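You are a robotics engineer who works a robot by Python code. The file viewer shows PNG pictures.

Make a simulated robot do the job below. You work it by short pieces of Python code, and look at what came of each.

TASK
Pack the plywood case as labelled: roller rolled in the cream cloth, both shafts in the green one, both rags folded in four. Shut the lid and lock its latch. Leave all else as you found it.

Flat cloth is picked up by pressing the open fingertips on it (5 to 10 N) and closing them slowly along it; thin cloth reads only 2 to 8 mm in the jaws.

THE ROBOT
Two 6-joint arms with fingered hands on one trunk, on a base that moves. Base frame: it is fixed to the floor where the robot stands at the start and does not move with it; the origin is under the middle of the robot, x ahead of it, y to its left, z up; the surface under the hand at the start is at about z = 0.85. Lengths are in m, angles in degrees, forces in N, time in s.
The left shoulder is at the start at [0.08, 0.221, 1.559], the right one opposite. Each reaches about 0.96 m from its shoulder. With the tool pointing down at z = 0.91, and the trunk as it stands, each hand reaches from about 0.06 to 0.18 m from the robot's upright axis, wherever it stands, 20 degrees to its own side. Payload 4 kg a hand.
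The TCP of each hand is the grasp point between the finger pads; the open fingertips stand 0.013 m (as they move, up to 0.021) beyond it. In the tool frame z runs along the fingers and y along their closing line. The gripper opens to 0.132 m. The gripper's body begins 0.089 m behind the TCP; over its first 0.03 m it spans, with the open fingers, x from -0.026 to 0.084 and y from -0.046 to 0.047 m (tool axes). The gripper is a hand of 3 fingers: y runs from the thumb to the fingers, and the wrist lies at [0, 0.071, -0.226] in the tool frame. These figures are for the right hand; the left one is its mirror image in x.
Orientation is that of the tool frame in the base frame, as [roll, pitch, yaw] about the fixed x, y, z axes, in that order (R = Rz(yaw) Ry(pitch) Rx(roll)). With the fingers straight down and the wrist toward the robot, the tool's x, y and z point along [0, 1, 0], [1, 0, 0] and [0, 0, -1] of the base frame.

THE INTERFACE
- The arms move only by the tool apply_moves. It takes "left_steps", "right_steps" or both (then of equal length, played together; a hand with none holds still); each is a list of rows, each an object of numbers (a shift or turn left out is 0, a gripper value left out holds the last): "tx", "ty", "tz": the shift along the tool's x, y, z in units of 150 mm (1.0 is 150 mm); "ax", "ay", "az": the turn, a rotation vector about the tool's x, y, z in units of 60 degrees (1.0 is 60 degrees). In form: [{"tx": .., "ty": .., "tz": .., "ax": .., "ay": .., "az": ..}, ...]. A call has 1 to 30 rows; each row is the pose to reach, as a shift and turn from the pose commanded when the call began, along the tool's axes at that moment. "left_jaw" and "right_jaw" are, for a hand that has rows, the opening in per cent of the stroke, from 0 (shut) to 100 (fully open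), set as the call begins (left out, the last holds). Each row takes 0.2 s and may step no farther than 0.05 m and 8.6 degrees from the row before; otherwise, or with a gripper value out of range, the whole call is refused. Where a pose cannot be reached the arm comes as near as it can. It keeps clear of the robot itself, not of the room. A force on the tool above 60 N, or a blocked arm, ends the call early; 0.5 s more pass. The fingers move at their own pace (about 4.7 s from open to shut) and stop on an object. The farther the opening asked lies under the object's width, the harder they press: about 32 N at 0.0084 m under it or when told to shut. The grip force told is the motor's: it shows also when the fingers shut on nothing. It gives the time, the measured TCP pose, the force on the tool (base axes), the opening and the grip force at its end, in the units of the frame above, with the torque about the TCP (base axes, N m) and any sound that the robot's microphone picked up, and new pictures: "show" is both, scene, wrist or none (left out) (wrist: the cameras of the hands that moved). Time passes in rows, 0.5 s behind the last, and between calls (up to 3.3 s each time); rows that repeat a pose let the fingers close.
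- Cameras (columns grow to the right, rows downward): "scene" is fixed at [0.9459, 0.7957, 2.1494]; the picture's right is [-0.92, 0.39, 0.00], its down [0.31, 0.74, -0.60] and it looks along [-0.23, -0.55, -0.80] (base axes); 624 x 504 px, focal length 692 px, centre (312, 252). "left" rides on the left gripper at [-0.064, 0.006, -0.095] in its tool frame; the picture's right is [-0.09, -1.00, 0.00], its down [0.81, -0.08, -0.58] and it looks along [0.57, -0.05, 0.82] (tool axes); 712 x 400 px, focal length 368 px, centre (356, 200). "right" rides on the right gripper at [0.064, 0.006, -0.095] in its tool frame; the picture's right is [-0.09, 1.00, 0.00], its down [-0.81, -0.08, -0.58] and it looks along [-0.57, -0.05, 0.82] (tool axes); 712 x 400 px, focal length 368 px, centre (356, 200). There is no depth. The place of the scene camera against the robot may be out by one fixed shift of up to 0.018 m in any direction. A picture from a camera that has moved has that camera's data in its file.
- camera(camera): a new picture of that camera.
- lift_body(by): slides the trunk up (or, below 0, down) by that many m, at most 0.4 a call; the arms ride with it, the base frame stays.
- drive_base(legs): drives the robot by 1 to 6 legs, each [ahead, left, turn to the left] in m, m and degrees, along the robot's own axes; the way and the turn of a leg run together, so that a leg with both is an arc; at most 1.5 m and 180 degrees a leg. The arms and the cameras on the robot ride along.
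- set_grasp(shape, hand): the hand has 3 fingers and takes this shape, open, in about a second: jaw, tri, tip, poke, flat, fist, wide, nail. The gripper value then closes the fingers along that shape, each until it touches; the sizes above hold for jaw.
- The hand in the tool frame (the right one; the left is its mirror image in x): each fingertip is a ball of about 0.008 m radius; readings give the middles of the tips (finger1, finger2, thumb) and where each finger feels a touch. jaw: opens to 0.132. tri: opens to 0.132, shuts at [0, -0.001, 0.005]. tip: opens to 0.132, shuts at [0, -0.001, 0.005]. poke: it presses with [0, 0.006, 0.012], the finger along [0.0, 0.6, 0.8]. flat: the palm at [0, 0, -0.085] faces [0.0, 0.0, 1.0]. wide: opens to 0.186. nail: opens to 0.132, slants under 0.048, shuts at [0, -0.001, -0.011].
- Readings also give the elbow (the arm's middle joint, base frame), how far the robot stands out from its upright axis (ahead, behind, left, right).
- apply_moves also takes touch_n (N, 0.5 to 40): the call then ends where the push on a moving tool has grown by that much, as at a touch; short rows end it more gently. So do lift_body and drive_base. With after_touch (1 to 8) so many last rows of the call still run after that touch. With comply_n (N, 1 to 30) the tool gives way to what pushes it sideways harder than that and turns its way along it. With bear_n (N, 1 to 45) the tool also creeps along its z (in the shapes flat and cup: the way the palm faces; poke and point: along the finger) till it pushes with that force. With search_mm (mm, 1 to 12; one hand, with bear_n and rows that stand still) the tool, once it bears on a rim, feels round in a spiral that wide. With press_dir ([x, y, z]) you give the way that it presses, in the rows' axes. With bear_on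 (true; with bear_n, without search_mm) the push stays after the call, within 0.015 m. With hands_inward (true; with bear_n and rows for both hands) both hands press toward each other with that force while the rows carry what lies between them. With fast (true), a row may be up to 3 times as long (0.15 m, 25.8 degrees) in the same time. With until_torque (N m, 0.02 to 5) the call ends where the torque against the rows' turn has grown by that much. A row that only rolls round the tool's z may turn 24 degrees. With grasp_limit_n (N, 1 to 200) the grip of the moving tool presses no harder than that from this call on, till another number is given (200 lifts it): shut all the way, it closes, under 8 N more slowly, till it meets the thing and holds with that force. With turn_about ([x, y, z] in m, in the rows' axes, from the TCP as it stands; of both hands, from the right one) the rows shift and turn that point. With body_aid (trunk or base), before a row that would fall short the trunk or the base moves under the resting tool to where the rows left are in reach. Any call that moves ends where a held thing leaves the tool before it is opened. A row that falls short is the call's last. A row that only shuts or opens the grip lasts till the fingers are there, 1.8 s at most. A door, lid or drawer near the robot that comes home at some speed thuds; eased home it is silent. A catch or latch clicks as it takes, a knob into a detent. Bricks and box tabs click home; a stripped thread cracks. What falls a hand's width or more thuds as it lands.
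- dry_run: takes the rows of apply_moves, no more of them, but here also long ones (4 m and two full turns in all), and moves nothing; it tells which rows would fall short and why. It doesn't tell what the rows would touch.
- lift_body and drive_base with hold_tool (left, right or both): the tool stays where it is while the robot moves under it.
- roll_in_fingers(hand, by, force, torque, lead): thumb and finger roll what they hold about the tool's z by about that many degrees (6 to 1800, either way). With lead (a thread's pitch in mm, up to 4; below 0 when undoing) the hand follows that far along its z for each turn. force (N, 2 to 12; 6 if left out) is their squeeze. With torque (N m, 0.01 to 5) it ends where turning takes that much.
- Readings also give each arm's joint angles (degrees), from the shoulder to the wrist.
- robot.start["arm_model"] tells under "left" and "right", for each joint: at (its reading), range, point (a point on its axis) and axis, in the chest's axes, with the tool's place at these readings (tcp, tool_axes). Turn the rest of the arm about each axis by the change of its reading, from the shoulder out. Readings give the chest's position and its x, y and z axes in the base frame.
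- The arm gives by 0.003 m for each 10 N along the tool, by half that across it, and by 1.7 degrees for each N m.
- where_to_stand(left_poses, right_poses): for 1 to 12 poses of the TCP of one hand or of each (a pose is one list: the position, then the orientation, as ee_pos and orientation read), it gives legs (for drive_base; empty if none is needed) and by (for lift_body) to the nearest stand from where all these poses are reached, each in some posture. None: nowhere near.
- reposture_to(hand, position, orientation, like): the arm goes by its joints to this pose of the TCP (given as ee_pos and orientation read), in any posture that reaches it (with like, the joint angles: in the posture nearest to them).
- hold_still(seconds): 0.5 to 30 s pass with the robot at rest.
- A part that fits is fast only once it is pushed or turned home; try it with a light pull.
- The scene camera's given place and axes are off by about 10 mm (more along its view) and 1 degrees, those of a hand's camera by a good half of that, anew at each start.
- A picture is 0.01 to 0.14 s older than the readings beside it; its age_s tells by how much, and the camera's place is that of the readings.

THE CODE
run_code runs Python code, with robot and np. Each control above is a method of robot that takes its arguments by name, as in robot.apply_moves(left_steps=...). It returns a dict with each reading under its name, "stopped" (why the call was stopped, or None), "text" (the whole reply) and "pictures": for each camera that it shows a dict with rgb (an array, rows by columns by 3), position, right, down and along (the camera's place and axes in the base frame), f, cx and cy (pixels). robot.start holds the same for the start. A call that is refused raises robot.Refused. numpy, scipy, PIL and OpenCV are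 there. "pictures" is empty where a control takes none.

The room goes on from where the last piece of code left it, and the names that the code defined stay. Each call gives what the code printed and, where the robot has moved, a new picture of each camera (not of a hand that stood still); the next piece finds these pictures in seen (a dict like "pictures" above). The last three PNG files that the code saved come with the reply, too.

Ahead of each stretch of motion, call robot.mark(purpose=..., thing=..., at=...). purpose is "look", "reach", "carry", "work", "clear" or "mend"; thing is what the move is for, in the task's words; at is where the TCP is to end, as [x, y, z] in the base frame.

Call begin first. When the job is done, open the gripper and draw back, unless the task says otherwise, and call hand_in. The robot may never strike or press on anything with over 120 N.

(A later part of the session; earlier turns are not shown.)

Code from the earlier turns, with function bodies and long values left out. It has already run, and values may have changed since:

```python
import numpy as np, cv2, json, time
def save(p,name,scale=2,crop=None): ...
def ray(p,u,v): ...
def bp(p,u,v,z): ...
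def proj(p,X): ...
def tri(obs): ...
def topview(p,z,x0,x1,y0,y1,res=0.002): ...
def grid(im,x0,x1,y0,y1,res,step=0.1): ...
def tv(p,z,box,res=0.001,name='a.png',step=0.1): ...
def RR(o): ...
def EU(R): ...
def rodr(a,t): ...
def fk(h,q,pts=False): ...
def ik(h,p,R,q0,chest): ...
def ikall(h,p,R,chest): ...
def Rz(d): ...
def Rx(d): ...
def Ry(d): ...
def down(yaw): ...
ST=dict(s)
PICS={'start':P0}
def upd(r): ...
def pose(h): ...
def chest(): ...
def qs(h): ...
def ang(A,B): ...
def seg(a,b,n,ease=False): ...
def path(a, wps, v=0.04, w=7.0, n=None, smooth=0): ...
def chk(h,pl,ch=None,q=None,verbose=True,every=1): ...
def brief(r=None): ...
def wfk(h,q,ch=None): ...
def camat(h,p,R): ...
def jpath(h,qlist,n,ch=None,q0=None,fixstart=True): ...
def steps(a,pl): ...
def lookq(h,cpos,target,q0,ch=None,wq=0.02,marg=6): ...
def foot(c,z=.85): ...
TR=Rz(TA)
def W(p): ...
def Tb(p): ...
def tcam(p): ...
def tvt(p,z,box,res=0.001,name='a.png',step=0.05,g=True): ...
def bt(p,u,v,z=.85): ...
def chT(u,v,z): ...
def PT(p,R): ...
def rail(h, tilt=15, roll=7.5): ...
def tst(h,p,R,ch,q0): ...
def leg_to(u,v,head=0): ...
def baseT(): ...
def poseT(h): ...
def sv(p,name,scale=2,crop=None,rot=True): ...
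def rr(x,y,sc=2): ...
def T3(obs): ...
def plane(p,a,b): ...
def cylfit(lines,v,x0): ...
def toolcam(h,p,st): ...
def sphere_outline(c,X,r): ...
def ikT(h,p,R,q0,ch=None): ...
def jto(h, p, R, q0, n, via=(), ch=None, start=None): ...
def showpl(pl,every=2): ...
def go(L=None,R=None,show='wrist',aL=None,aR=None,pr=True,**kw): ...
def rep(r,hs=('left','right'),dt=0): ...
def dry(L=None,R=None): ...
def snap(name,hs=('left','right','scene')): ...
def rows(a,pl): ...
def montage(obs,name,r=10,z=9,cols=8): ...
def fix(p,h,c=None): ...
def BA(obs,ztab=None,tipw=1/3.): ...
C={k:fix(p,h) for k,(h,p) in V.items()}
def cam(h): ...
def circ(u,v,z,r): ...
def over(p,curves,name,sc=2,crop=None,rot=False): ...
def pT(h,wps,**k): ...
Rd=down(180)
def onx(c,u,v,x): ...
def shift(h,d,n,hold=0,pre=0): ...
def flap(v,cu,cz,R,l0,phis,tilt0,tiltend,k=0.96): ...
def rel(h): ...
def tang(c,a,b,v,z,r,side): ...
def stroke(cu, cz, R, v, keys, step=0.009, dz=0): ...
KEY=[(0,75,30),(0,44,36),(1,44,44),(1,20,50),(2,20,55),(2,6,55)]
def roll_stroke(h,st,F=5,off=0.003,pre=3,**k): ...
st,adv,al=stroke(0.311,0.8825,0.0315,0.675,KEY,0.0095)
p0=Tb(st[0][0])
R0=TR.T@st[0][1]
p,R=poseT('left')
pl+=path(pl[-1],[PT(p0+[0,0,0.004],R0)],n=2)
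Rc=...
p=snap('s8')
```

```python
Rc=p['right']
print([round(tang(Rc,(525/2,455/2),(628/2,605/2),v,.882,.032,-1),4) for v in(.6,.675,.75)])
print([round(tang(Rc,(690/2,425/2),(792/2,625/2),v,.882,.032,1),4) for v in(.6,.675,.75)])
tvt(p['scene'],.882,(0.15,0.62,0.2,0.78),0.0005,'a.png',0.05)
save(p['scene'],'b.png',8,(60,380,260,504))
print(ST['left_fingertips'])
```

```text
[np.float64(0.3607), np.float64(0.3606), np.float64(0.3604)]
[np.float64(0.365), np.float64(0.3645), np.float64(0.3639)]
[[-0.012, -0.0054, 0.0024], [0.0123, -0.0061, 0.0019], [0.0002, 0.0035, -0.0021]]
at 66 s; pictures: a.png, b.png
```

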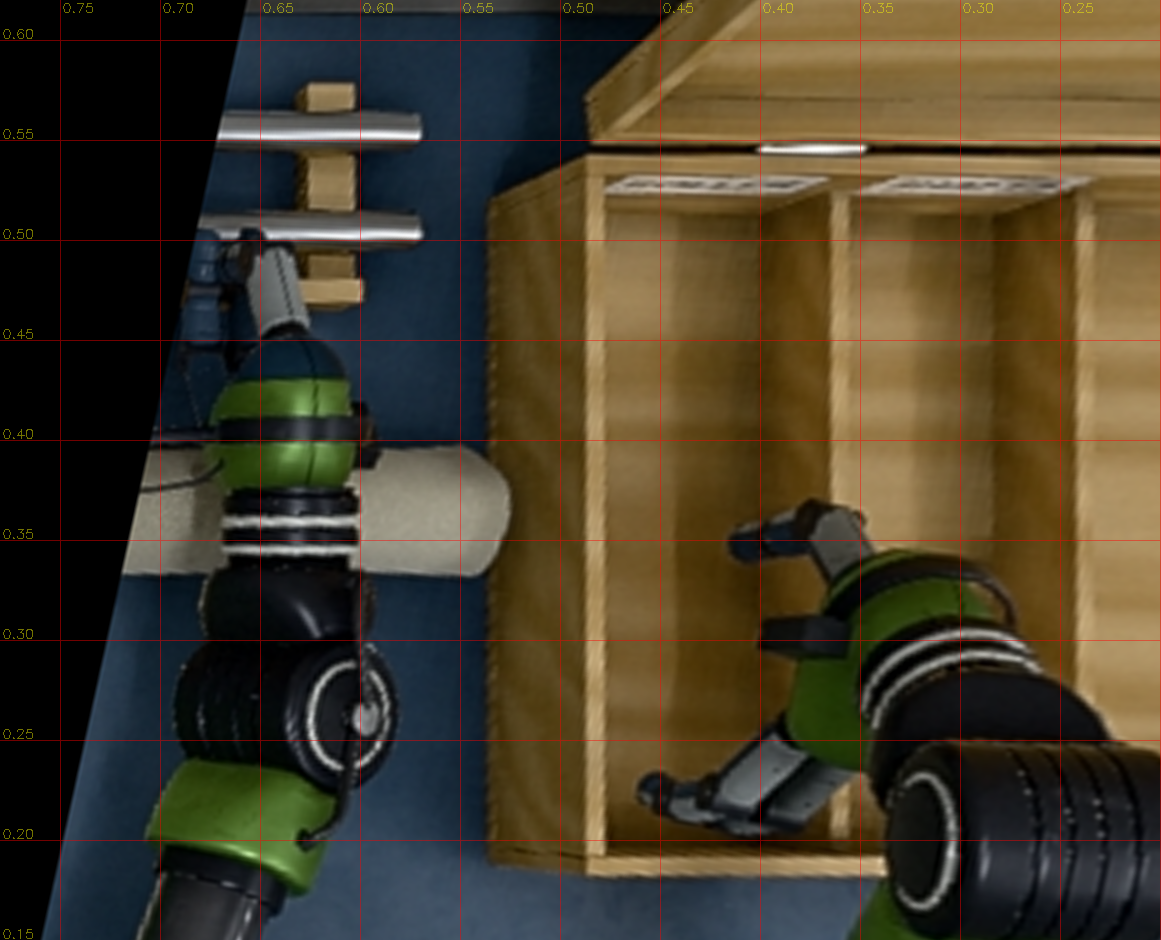

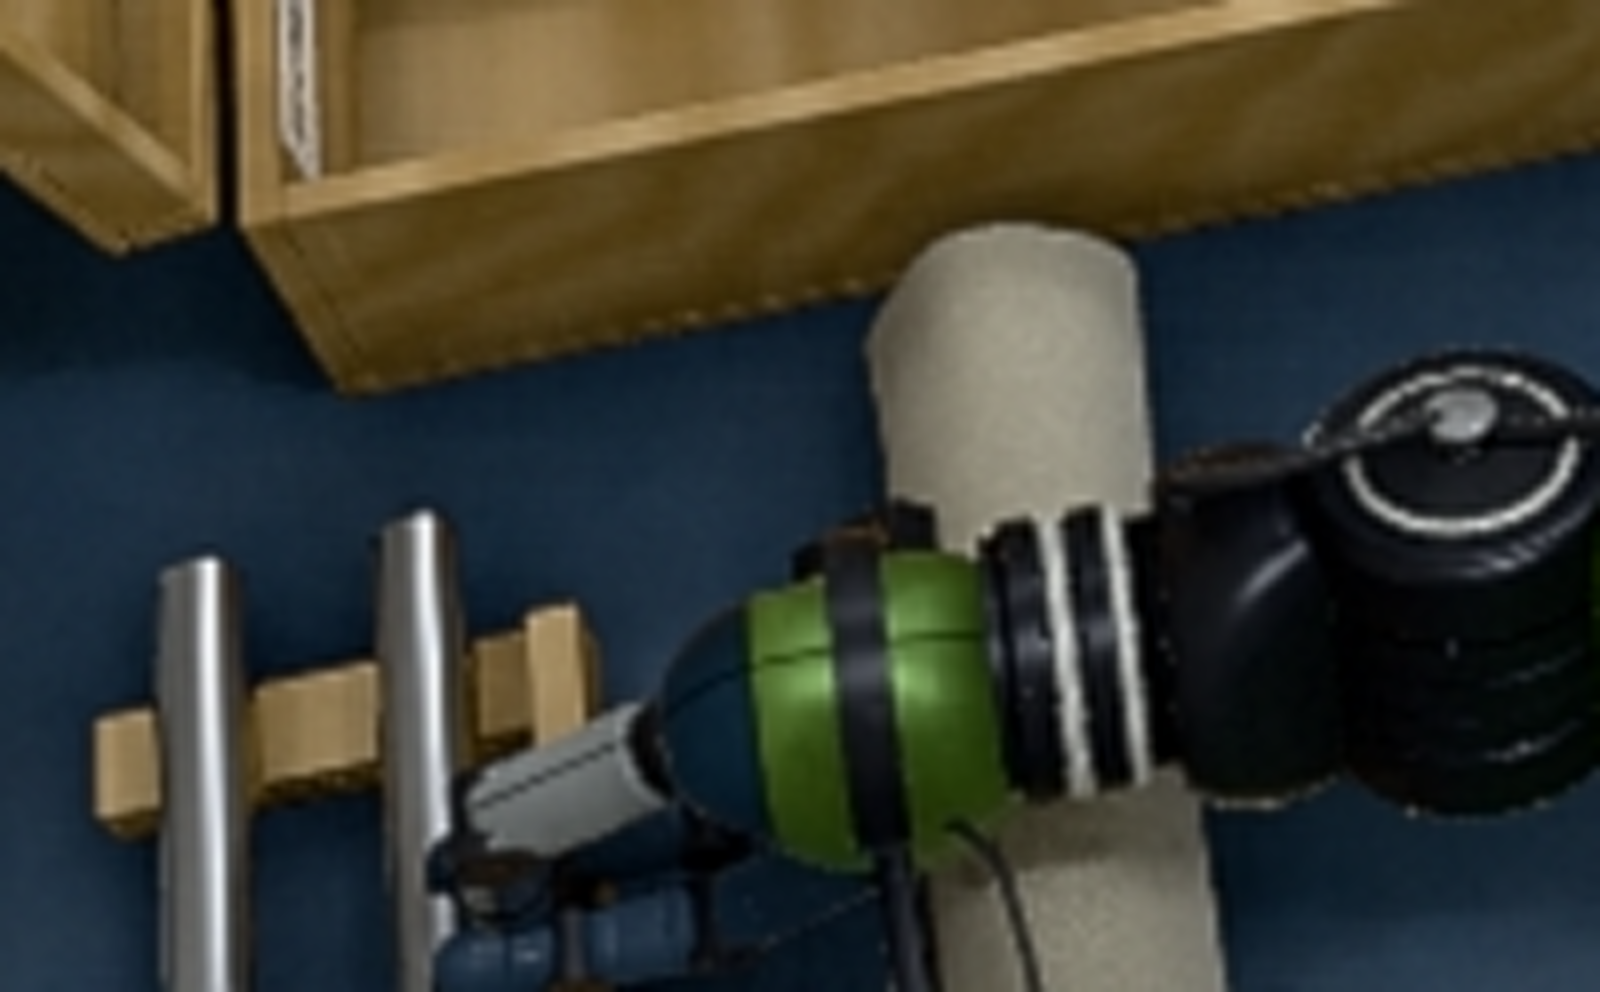

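```python
SK=np.array([[0.0146,0.005],[0.030,-0.0126],[0.0389,-0.0474]])
st,adv,al=stroke(0.363,0.8825,0.0315,0.675,[(0,75,30),(0,41,40),(1,41,45),(1,30,46)],0.008);print(len(st),adv,al.round())
p0=Tb(st[0][0]);R0=TR.T@st[0][1];p,R=poseT('left')
pl=pT('left',[(p+[0.0,0,0.05],Ry(-50)@down(180))],n=3)
pl+=path(pl[-1],[PT(p0+[0.008,0,0.022],R0)],n=5)
pl+=path(pl[-1],[PT(p0+[0,0,0.004],R0)],n=2)
chk('left',pl+st)
if dry(pl):
    robot.mark(purpose='work',thing='roller in the cream cloth',at=st[-1][0].tolist())
    r=go(pl,show=None,left_jaw=10);print(ST['left_fingertips'])
    Rc=cam('right');save(Rc,'a.png',2)
```

```text
14 0.04582968301146626 [-15. -10.  -6.  -1.   3.   8.   8.   7.   7.   6.   5.   4.   9.  14.]
left n 24 bad [] qend [ -24.   25.   74.  -62.  -27. -119.] min [ -26.   19.   57. -104.  -50. -149.] max [-23.  30.  92. -32. -23. -76.]
t 69.4 stopped None wall 3
  > left joints allow a turn about the tool's z of: [10.0, -120.0]
  left [0.3631 0.6747 0.9367] z [ 0.503 -0.004 -0.864] y [-0.864  0.006 -0.503] F [ 0.3  1.4 -0.5] w 0.0096 g 0.0 q [ -26.   19.   93.  -33.  -48. -148.]
[[-0.0118, -0.0102, -0.0041], [0.0121, -0.01, -0.0043], [0.0003, -0.0022, -0.0073]]
at 69 s; pictures: scene, left, a.png
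```

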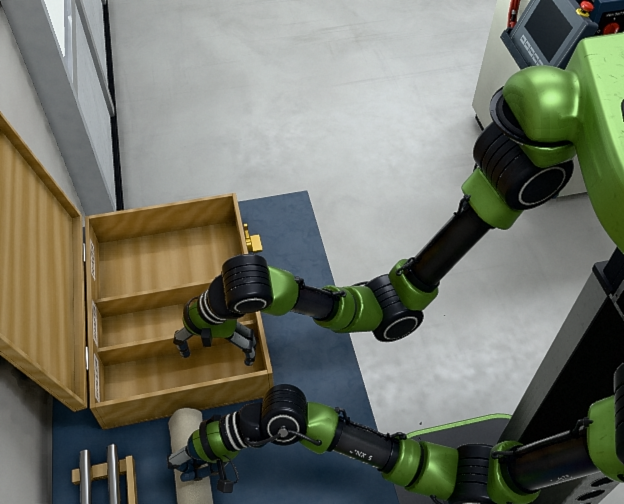

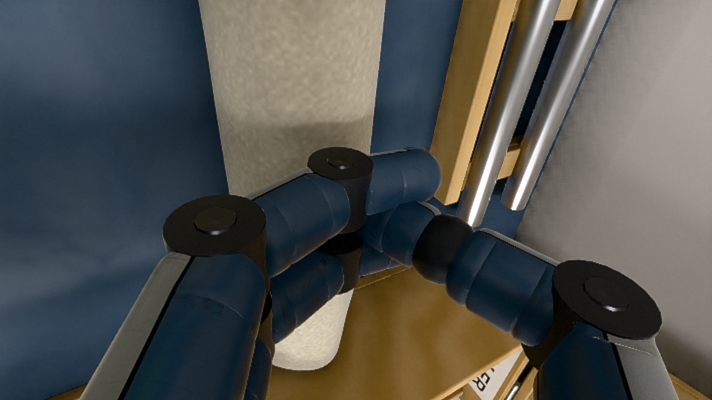

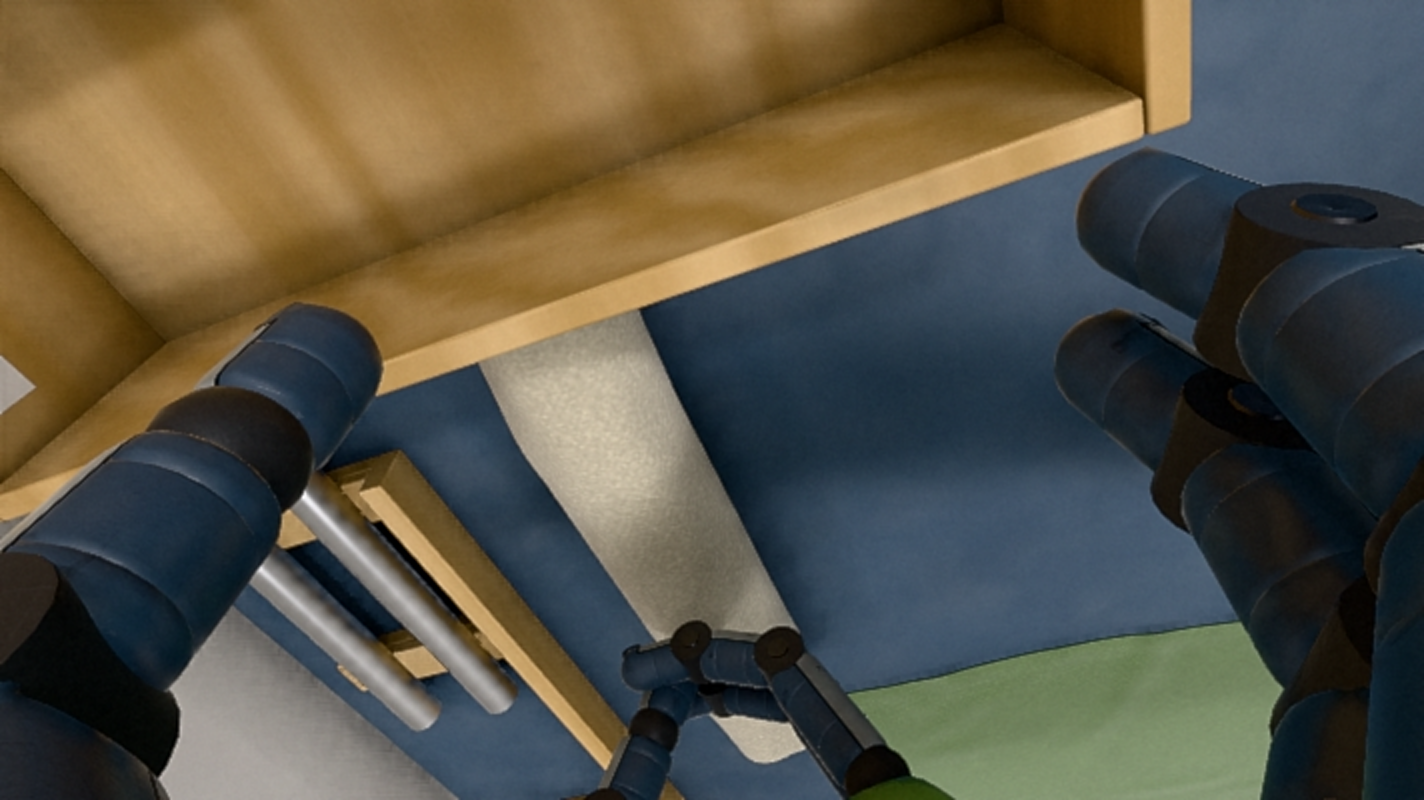

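```python
SK=np.array([[0.023,0.005],[0.0372,-0.0127],[0.0433,-0.0485]])
st,adv,al=stroke(0.363,0.8825,0.0315,0.675,[(0,75,30),(0,39,42),(1,39,47),(1,28,48)],0.008);print(len(st),adv,al.round())
p0=Tb(st[0][0]);R0=TR.T@st[0][1]
pl=pT('left',[(p0+[0,0,0.005],R0)],n=2);pl+=[pl[-1]]*3
robot.mark(purpose='mend',thing='left fingers, for the roller in the cream cloth',at=pl[-1][0].tolist())
r=go(pl,show=None,left_jaw=23);print(ST['left_fingertips'])
```

```text
14 0.04540753761630398 [-15. -11.  -6.  -2.   3.   7.   9.   8.   7.   6.   5.   4.   9.  14.]
t 70.7 stopped None wall 2
  > left_mean force: [-0.33, 0.83, -0.95]
  > right_mean force: [2.64, 3.49, -2.33]
  > left joints allow a turn about the tool's z of: [10.0, -120.0]
  left [0.3701 0.6754 0.9415] z [ 0.502  0.001 -0.865] y [-0.865 -0.002 -0.502] F [-0.4  0.9 -1. ] w 0.0344 g 0.1 q [ -26.   20.   92.  -33.  -49. -148.]
[[-0.0123, 0.0246, 0.006], [0.0115, 0.0233, 0.0065], [-0.0004, -0.0263, 0.0028]]
at 71 s; pictures: scene, left
```

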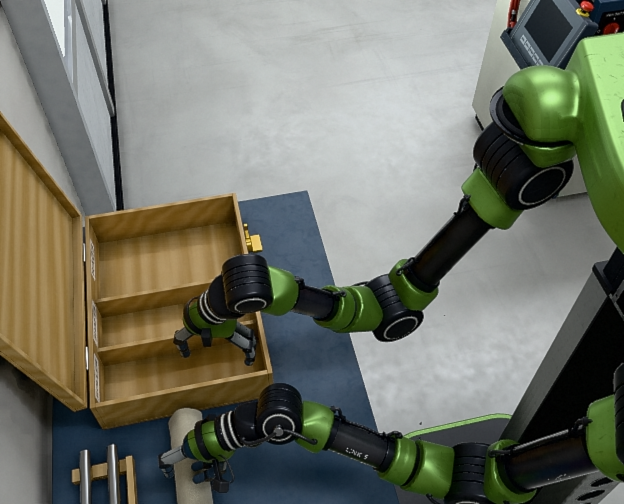

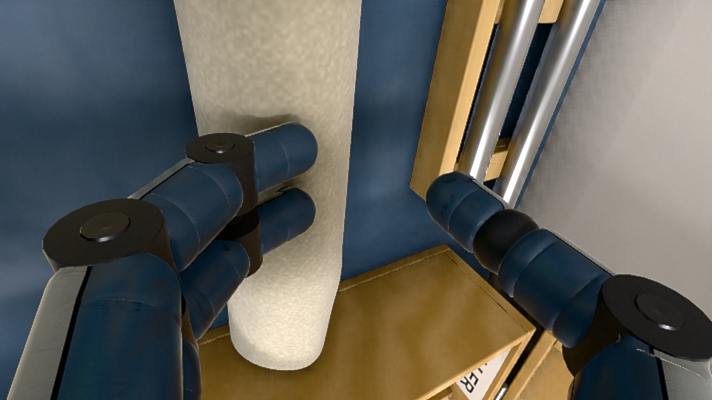

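```python
robot.mark(purpose='work',thing='roller in the cream cloth',at=st[-1][0].tolist())
r=roll_stroke('left',st,F=6,off=0.004)
p=snap('s9');save(p['right'],'a.png',2)
# case dividers
Sc=p['scene'];R1c=C['R1'];S0c=C['S']
for n,a,b in(('d1f',(781,198),(932,472)),('d1b',(668,548),(180,602)),('d2f',(1013,238),(966,710)),('d2b',(820,558),(192,852))):
    print(n,T3([(R1c,a[0]/2,a[1]/2),(S0c,60+b[0]/5,180+b[1]/5)]))
```

```text
t 74.5 stopped None wall 24
  > left joints allow a turn about the tool's z of: [10.0, -320.0]
  left [0.4508 0.6751 0.9394] z [ 0.737  0.001 -0.676] y [-0.676 -0.004 -0.737] F [-0.2  1.3  1.7] w 0.0322 g 0.1 q [ -24.   24.   75.  -65.  -27. -116.]
nominal end [0.4525 0.675  0.9409]
d1f (array([0.2011, 0.2657, 0.927 ]), [array([ 4.4, -5.2]), array([-2.4, -1.3])])
d1b (array([0.5136, 0.2656, 0.9208]), [array([-0.3,  0.3]), array([0.2, 0.2])])
d2f (array([0.2058, 0.3843, 0.9217]), [array([ 3.6, -3.8]), array([-2.1, -0.7])])
d2b (array([0.5131, 0.386 , 0.9203]), [array([-0.1,  0.1]), array([0.1, 0.1])])
at 74 s; pictures: scene, left, a.png
```

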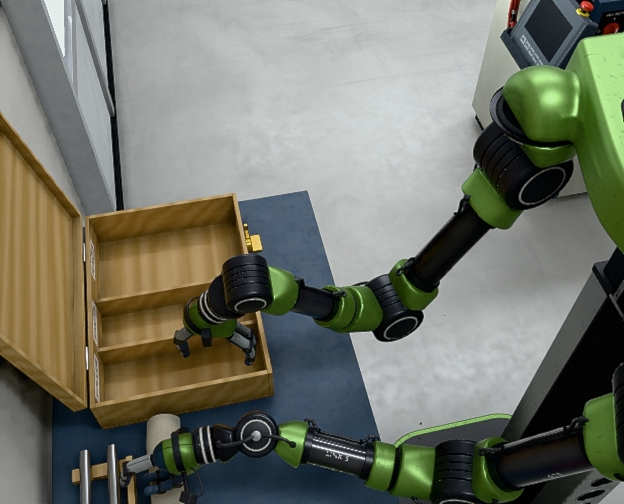

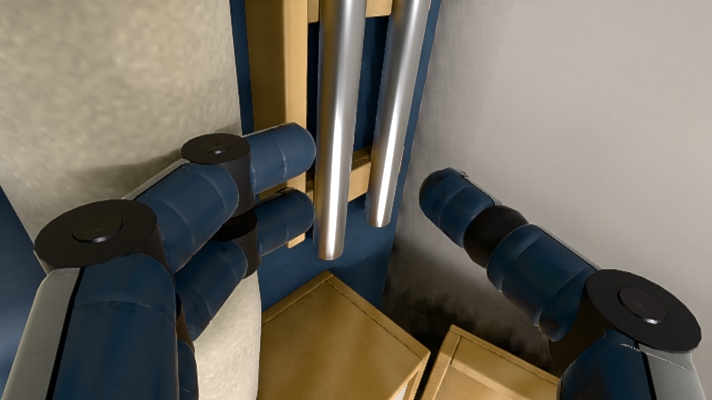

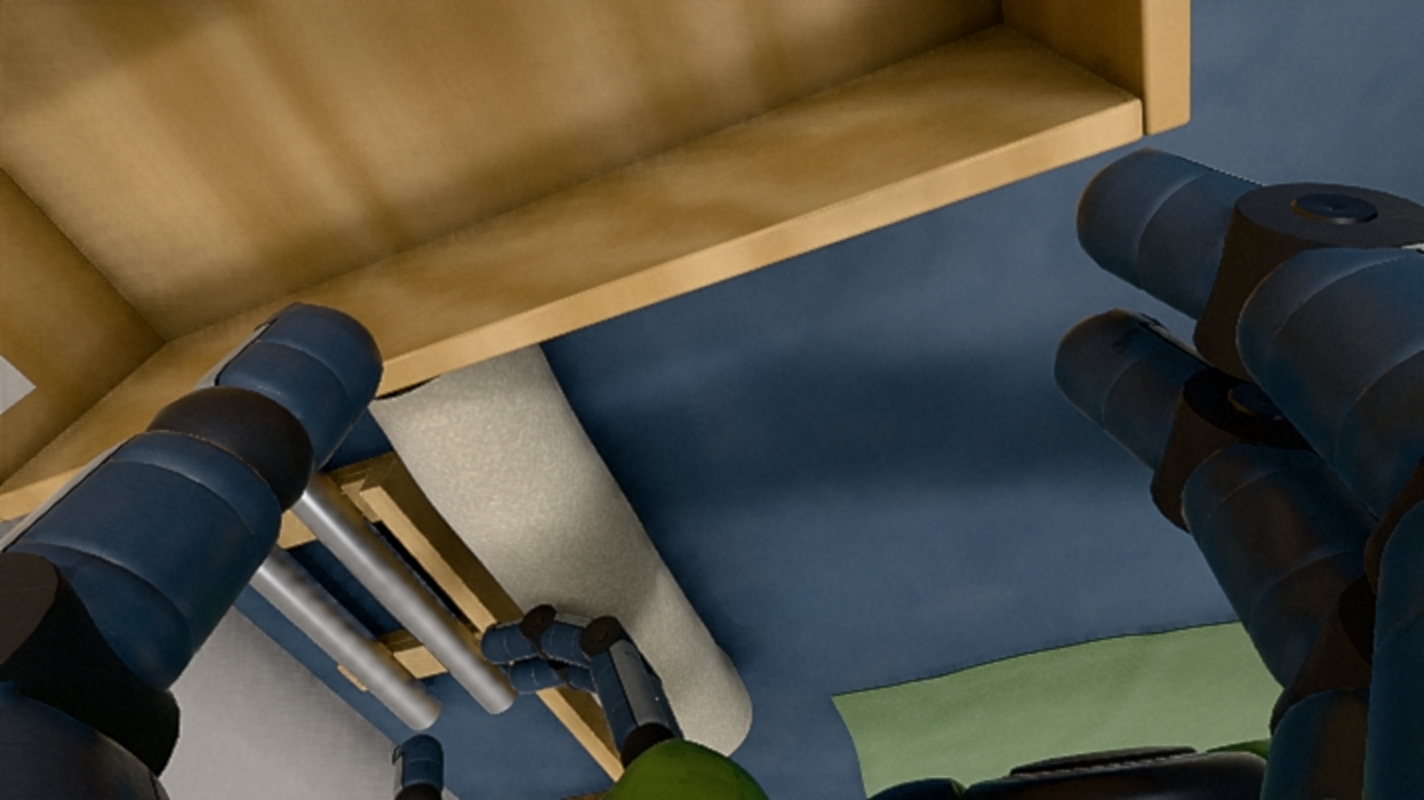

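```python
c=toolcam('left',PICS['s4']['left'],PICS['s4']['st'])
print('grip .052: distal',onx(c,176,147,-.0215),'mid',onx(c,54,235,-.0255),'thumb mid',onx(c,675,315,-.0105),'thumb distal',onx(c,520,243,0.0))
for a,b,x in(((139,151),(212,150),-.0205),((-8,245),(116,232),-.0245),((617,300),(730,335),-.0095)):
    print('disc',np.linalg.norm(onx(c,*a,x)-onx(c,*b,x)))
Rc=p['right']
print([round(tang(Rc,(400/2,455/2),(520/2,605/2),v,.882,.032,-1),4) for v in(.6,.675,.75)])
print([round(tang(Rc,(600/2,455/2),(735/2,670/2),v,.882,.032,1),4) for v in(.6,.675,.75)])
save(PICS['s4']['right'],'a.png',6,(270,230,470,400))
tvt(C['S'],.921,(0.15,0.56,0.03,0.56),0.0005,'b.png',0.05)
tvt(C['S'],.949,(0.15,0.56,0.03,0.56),0.0005,'c.png',0.05)
```

```text
grip .052: distal [-0.0215  0.0483 -0.0149] mid [-0.0255  0.051  -0.0512] thumb mid [-0.0105 -0.0576 -0.0471] thumb distal [ 0.     -0.0419 -0.016 ]
disc 0.015937824653089495
disc 0.015584663208458326
disc 0.01961826704901697
[np.float64(0.4037), np.float64(0.4043), np.float64(0.405)]
[np.float64(0.4062), np.float64(0.4052), np.float64(0.4041)]
at 74 s; pictures: a.png, b.png, c.png
```

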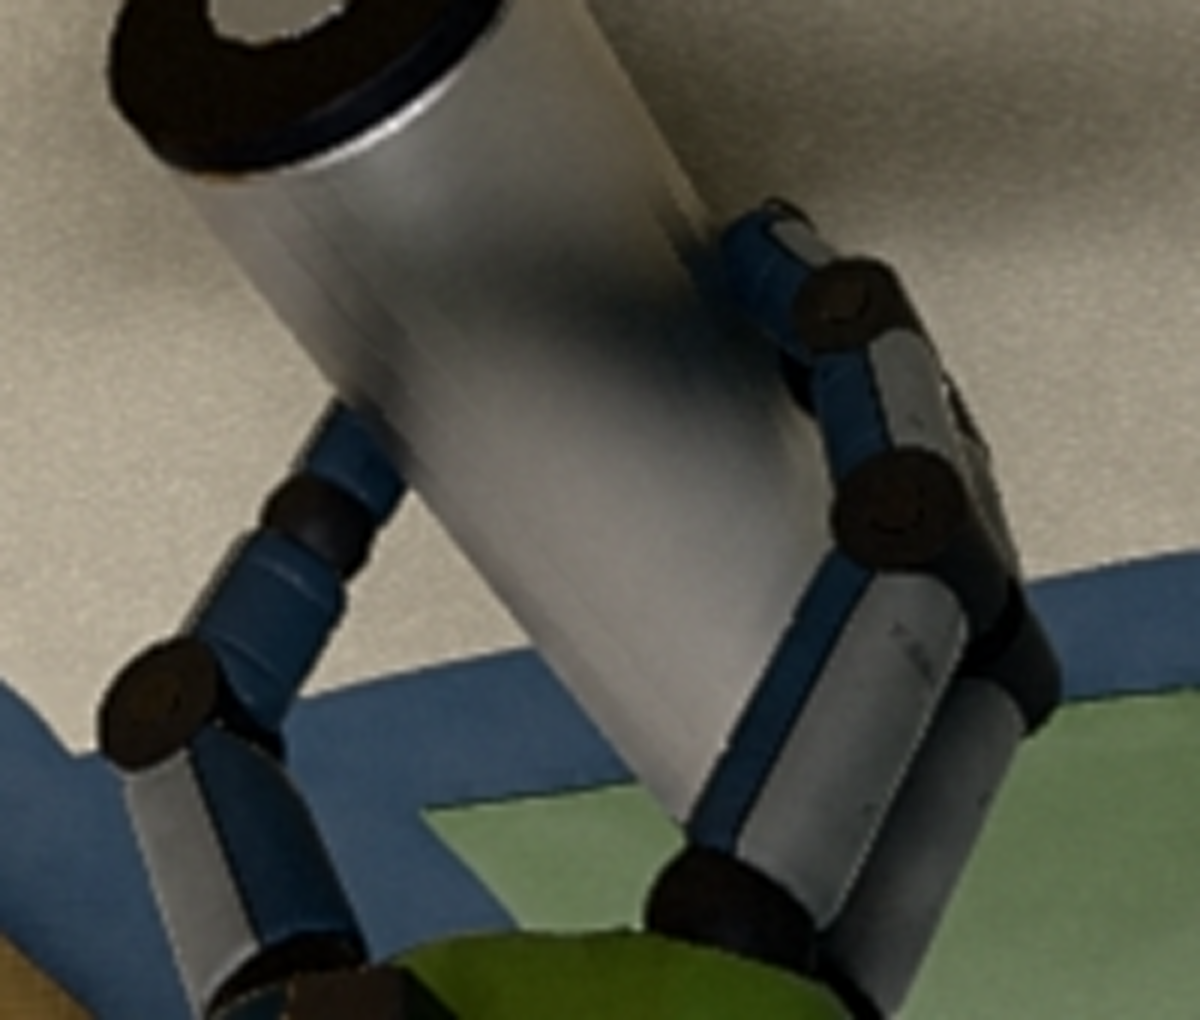

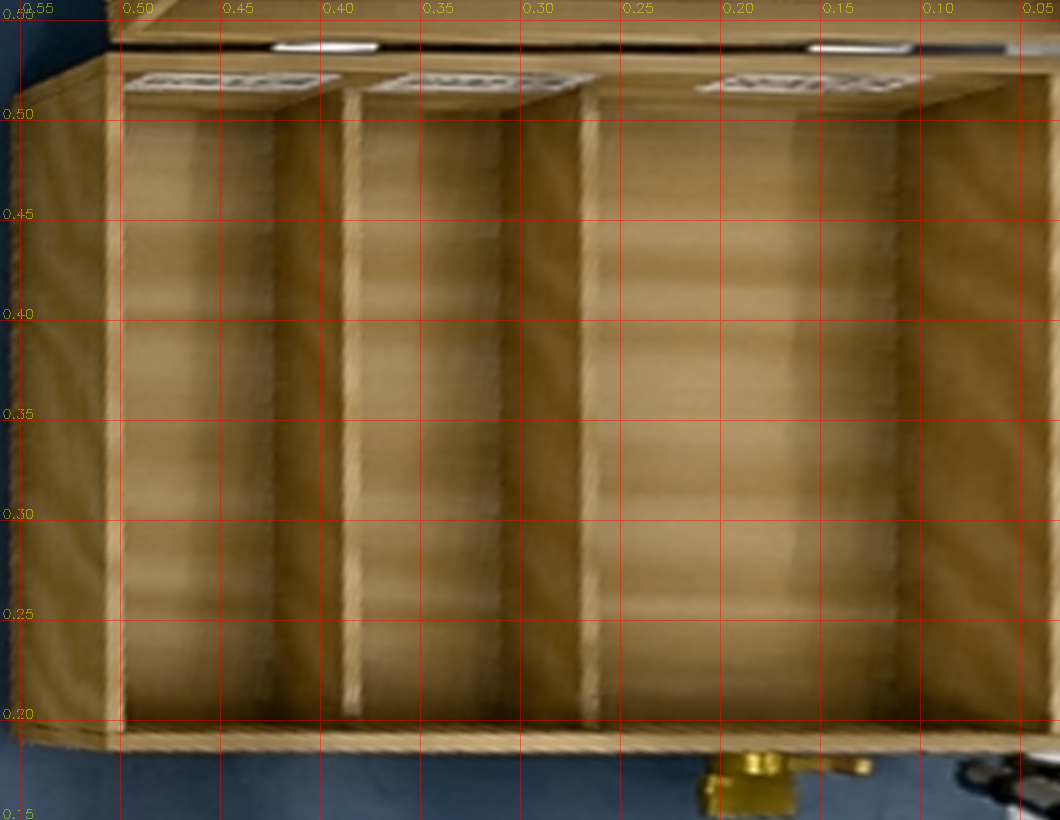

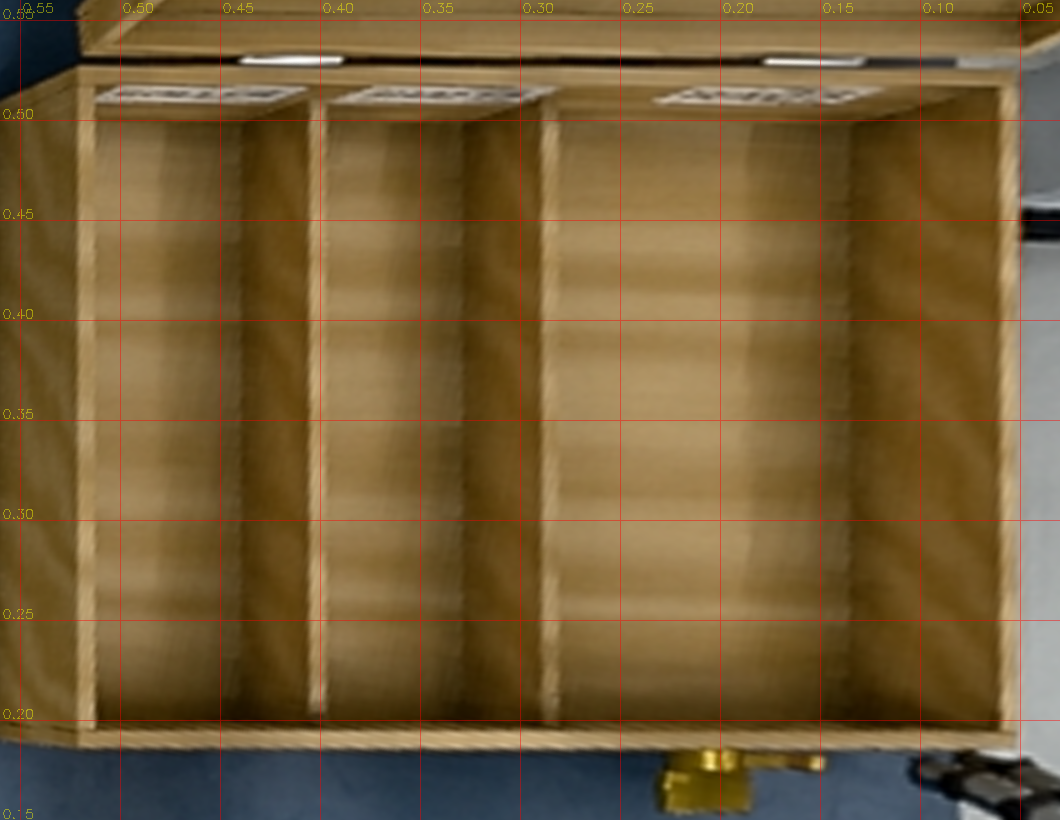

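```python
p,R=poseT('left')
pl=pT('left',[(p+[0.002,0,0.012],R)],n=2)
pl+=path(pl[-1],[PT([0.42,0.73,0.99],Ry(-30)@down(185)),PT([0.30,0.88,1.0],Ry(-5)@down(200))],n=10,smooth=1)
pl+=[pl[-1]]*4
pr=[pose('right')]*3+pT('right',[([0.39,0.65,0.985],down(178)),([0.4045,0.675,0.945],Rd)],n=9,smooth=1)
pr+=path(pr[-1],[PT([0.4045,0.675,0.93],Rd)],n=1);pl=pl[:13]
chk('left',pl);chk('right',pr)
robot.mark(purpose='reach',thing='roller in the cream cloth',at=W([0.4045,0.675,0.885]).tolist())
if dry(pl,pr):
    r=go(pl,pr,right_jaw=60);p=snap('s10')
    cv=[circ(.4045,v,.882,.0315) for v in(.545,.675,.805)]
    over(p['left'],cv,'a.png');over(p['right'],cv,'b.png')
```

```text
left n 13 bad [] qend [  -4.   24.  107.  -16.  -89. -161.] min [ -24.   24.   74.  -64.  -89. -161.] max [  -4.   26.  107.  -16.  -27. -117.]
right n 13 bad [] qend [ -21.   44.   60.  -15.  -67. -158.] min [ -21.   26.   60.  -15.  -97. -163.] max [  -8.   45.  109.  -14.  -67. -158.]
t 78.3 stopped None wall 12
  > left joints allow a turn about the tool's z of: [10.0, -60.0]
  > right joints allow a turn about the tool's z of: [70.0, -10.0]
  left [0.3003 0.8811 0.999 ] z [ 0.092 -0.004 -0.996] y [-0.937 -0.339 -0.085] F [-0.   0.1 -0.6] w 0.0301 g 0.0 q [  -4.   23.  109.  -15.  -89. -161.]
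  right [0.4046 0.675  0.9296] z [ 0.    -0.002 -1.   ] y [-1.    -0.003  0.   ] F [ 2.   3.9 -2. ] w 0.08 g 0.0 q [ -21.   43.   63.  -14.  -68. -158.]
at 78 s; pictures: scene, right, left, a.png, b.png
```

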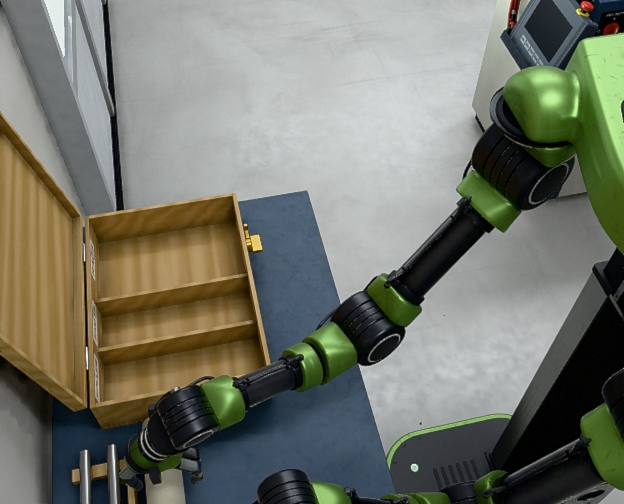

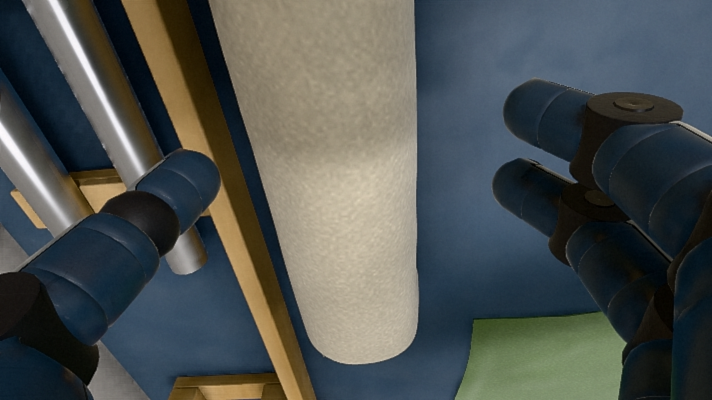

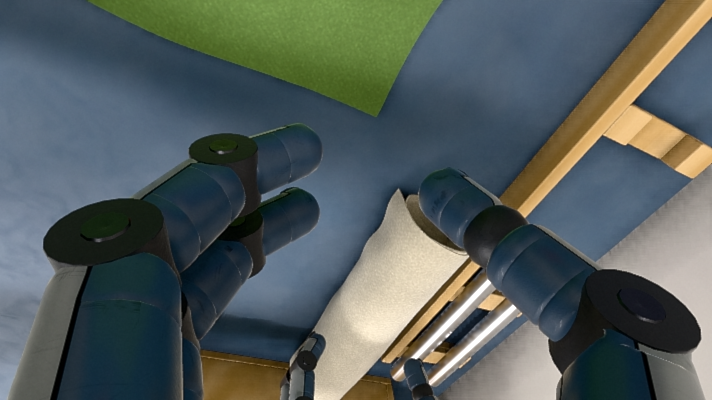

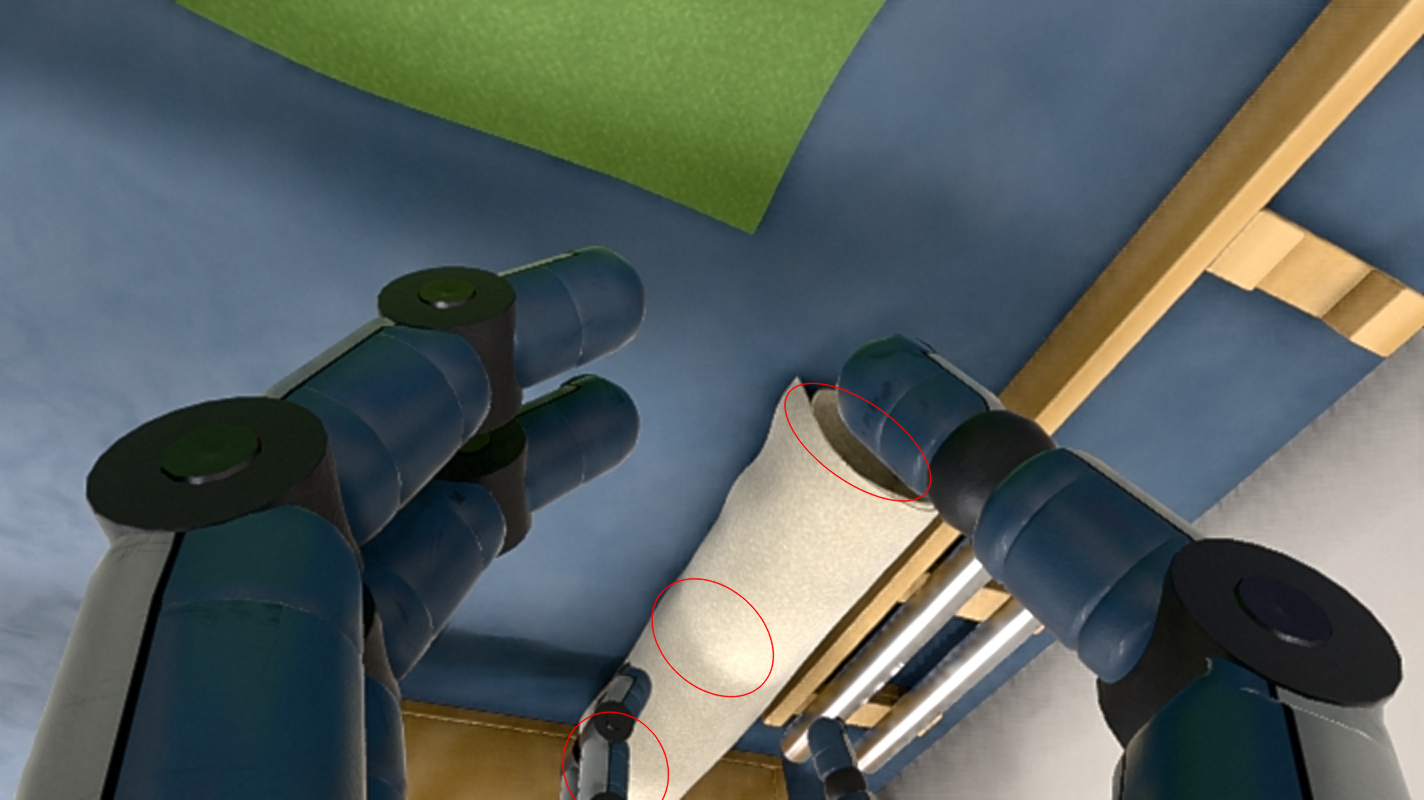

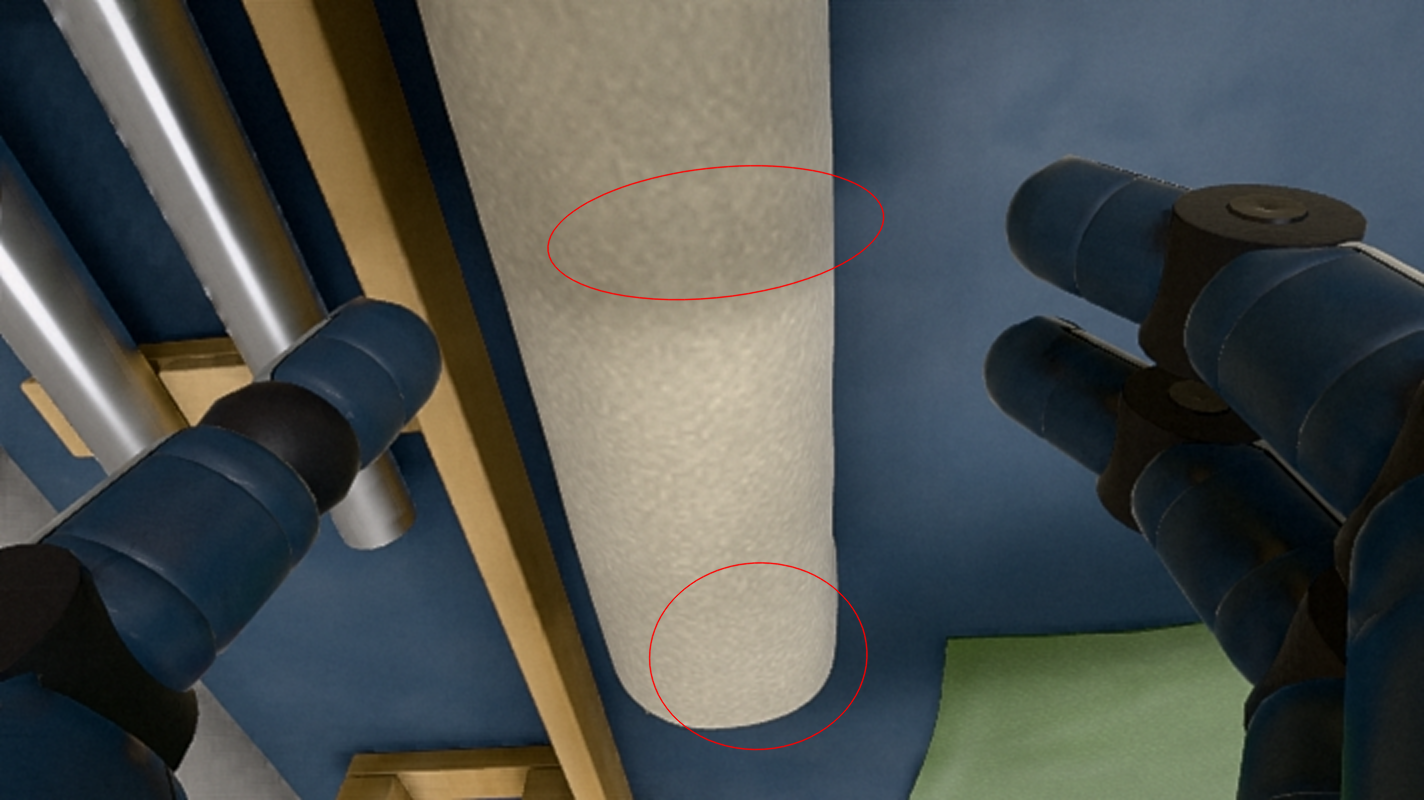

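```python
Rc=p['right']
a=tang(Rc,(417/2,1),(612/2,660/2),.675,.882,.0315,-1);b=tang(Rc,(829/2,1),(833/2,520/2),.675,.882,.0315,1);print(a,b)
gu=(a+b)/2
pr=pT('right',[([gu,0.675,0.92],Rd)],n=2);pr+=path(pr[-1],[PT([gu,0.675,0.8845],Rd)],n=4)
robot.mark(purpose='reach',thing='roller in the cream cloth',at=pr[-1][0].tolist())
r=go(R=pr,right_jaw=58,show=None)
r=go(R=[pose('right')]*5,right_jaw=36);print(ST['right_fingertips'])
save(cam('left'),'a.png',4,(250,150,500,400))
```

```text
0.41473542762794274 0.41401367705681047
t 79.9 stopped None wall 2
  > right_touch: [-, -, [0.0002, -0.054, 0.0097]]
  > right joints allow a turn about the tool's z of: [50.0, -10.0]
  right [0.4139 0.6752 0.8847] z [ 0.    -0.002 -1.   ] y [-1.    -0.003  0.   ] F [ 1.5  3.4 -1. ] w 0.0763 g 0.0 q [ -21.   44.   53.  -15.  -60. -156.]
t 81.9 stopped None wall 26
  > left_mean force: [0.27, 0.17, -0.63]
  > right_mean force: [2.98, 3.34, -1.74]
  > right_touch: [-, -, [-0.0015, -0.0264, 0.0047]]
  > right joints allow a turn about the tool's z of: [50.0, -10.0]
  right [0.4141 0.6751 0.8834] z [-0.002 -0.002 -1.   ] y [-1.    -0.003  0.002] F [24.3  4.3 -2.3] w 0.058 g 32.3 q [ -21.   44.   53.  -15.  -60. -156.]
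[[0.0121, 0.0387, 0.0056], [-0.0111, 0.0374, 0.0048], [-0.0008, -0.0359, 0.0031]]
at 82 s; pictures: scene, right, a.png
```

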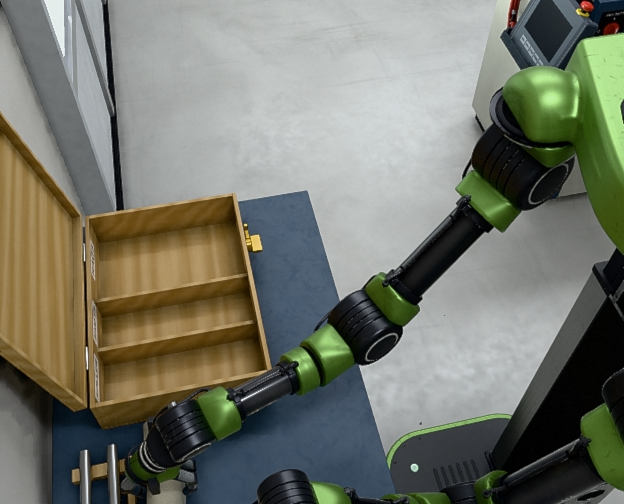

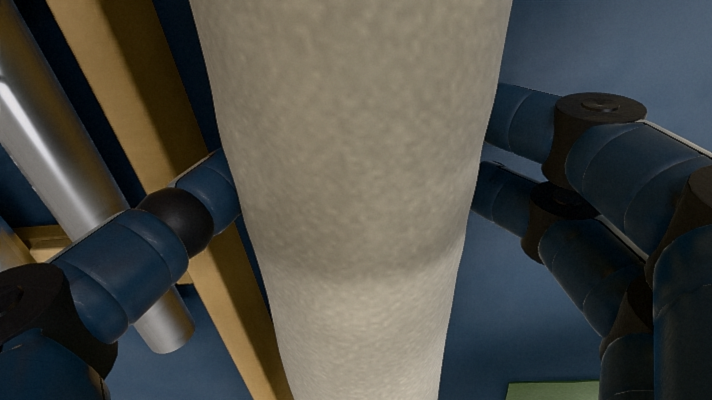

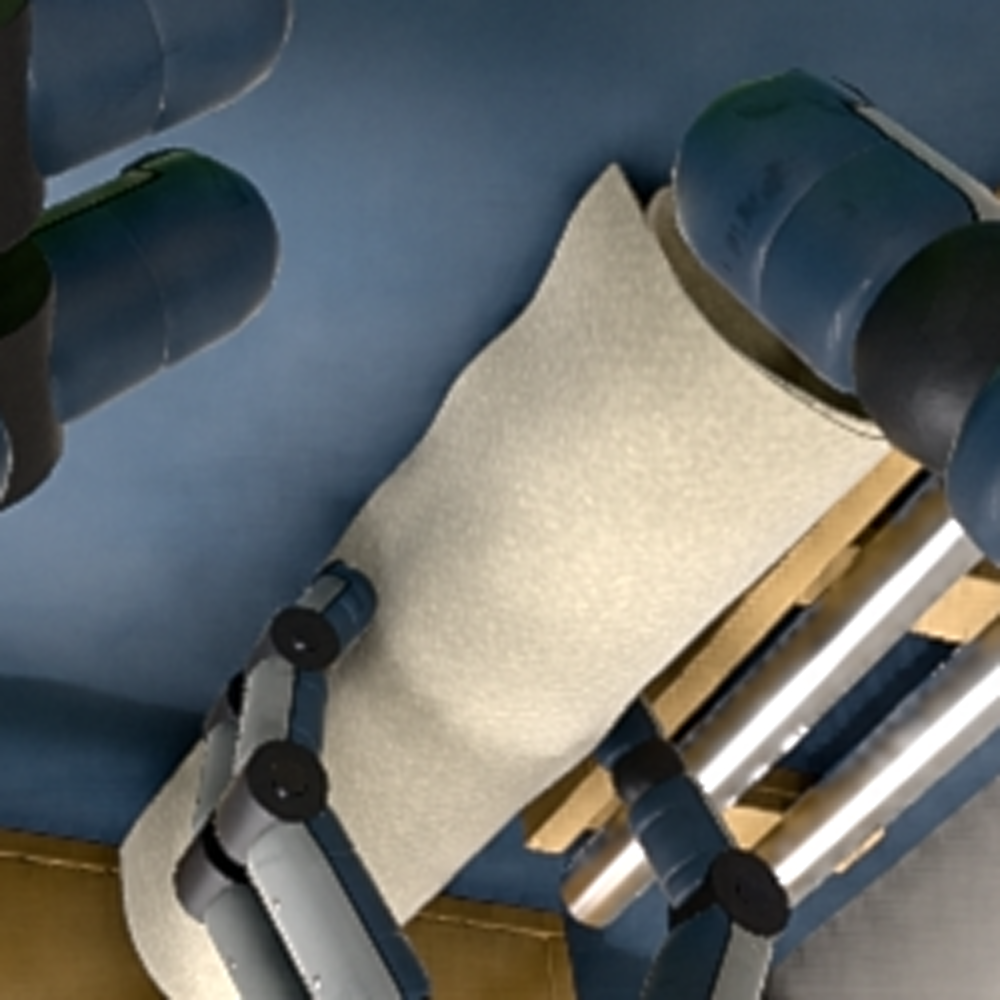

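```python
p,R=poseT('right')
pr=pT('right',[(p+[0,0,0.02],R)],n=3)
pr+=path(pr[-1],[PT([0.395,0.675,0.975],down(176)),PT([0.37,0.62,1.005],down(150)),PT([0.356,0.449,1.0],down(90))],n=18,smooth=2)
chk('right',pr+path(pr[-1],[PT([0.356,0.449,0.893],down(90))],n=4));print(steps(pose('right'),pr))
pl=[pose('left')]*10+pT('left',[([0.33,0.70,1.03],down(195))],n=11);chk('left',pl)
robot.mark(purpose='carry',thing='roller in the cream cloth',at=W([0.356,0.449,0.895]).tolist())
if dry(R=pr):
    r=go(R=pr);p=snap('s11');save(p['left'],'a.png',2);print(ST['right_fingertips'])
```

```text
right n 25 bad [] qend [  -6.   40.   62.  -41. -103.  -93.] min [ -21.   40.   52.  -44. -114. -157.] max [ -6.  45.  77. -15. -60. -93.]
(np.float64(0.0305), np.float64(5.5))
left n 21 bad [] qend [ -22.   38.   89.  -23.  -93. -151.] min [ -22.   24.   89.  -23.  -93. -161.] max [  -4.   38.  107.  -15.  -88. -151.]
t 86.8 stopped None wall 65
  > right_touch: [-, -, [0.0018, -0.0269, 0.0038]]
  > right joints allow a turn about the tool's z of: [0.0, -80.0]
  right [0.3551 0.4482 0.9991] z [-0.002  0.004 -1.   ] y [0.007 1.    0.003] F [ 3.6 -6.3 -6.3] w 0.0577 g 31.7 q [  -6.   43.   74.  -45. -115. -104.]
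[[0.012, 0.0376, 0.0051], [-0.0119, 0.0389, 0.0058], [-0.0008, -0.0359, 0.0031]]
at 87 s; pictures: scene, right, a.png
```

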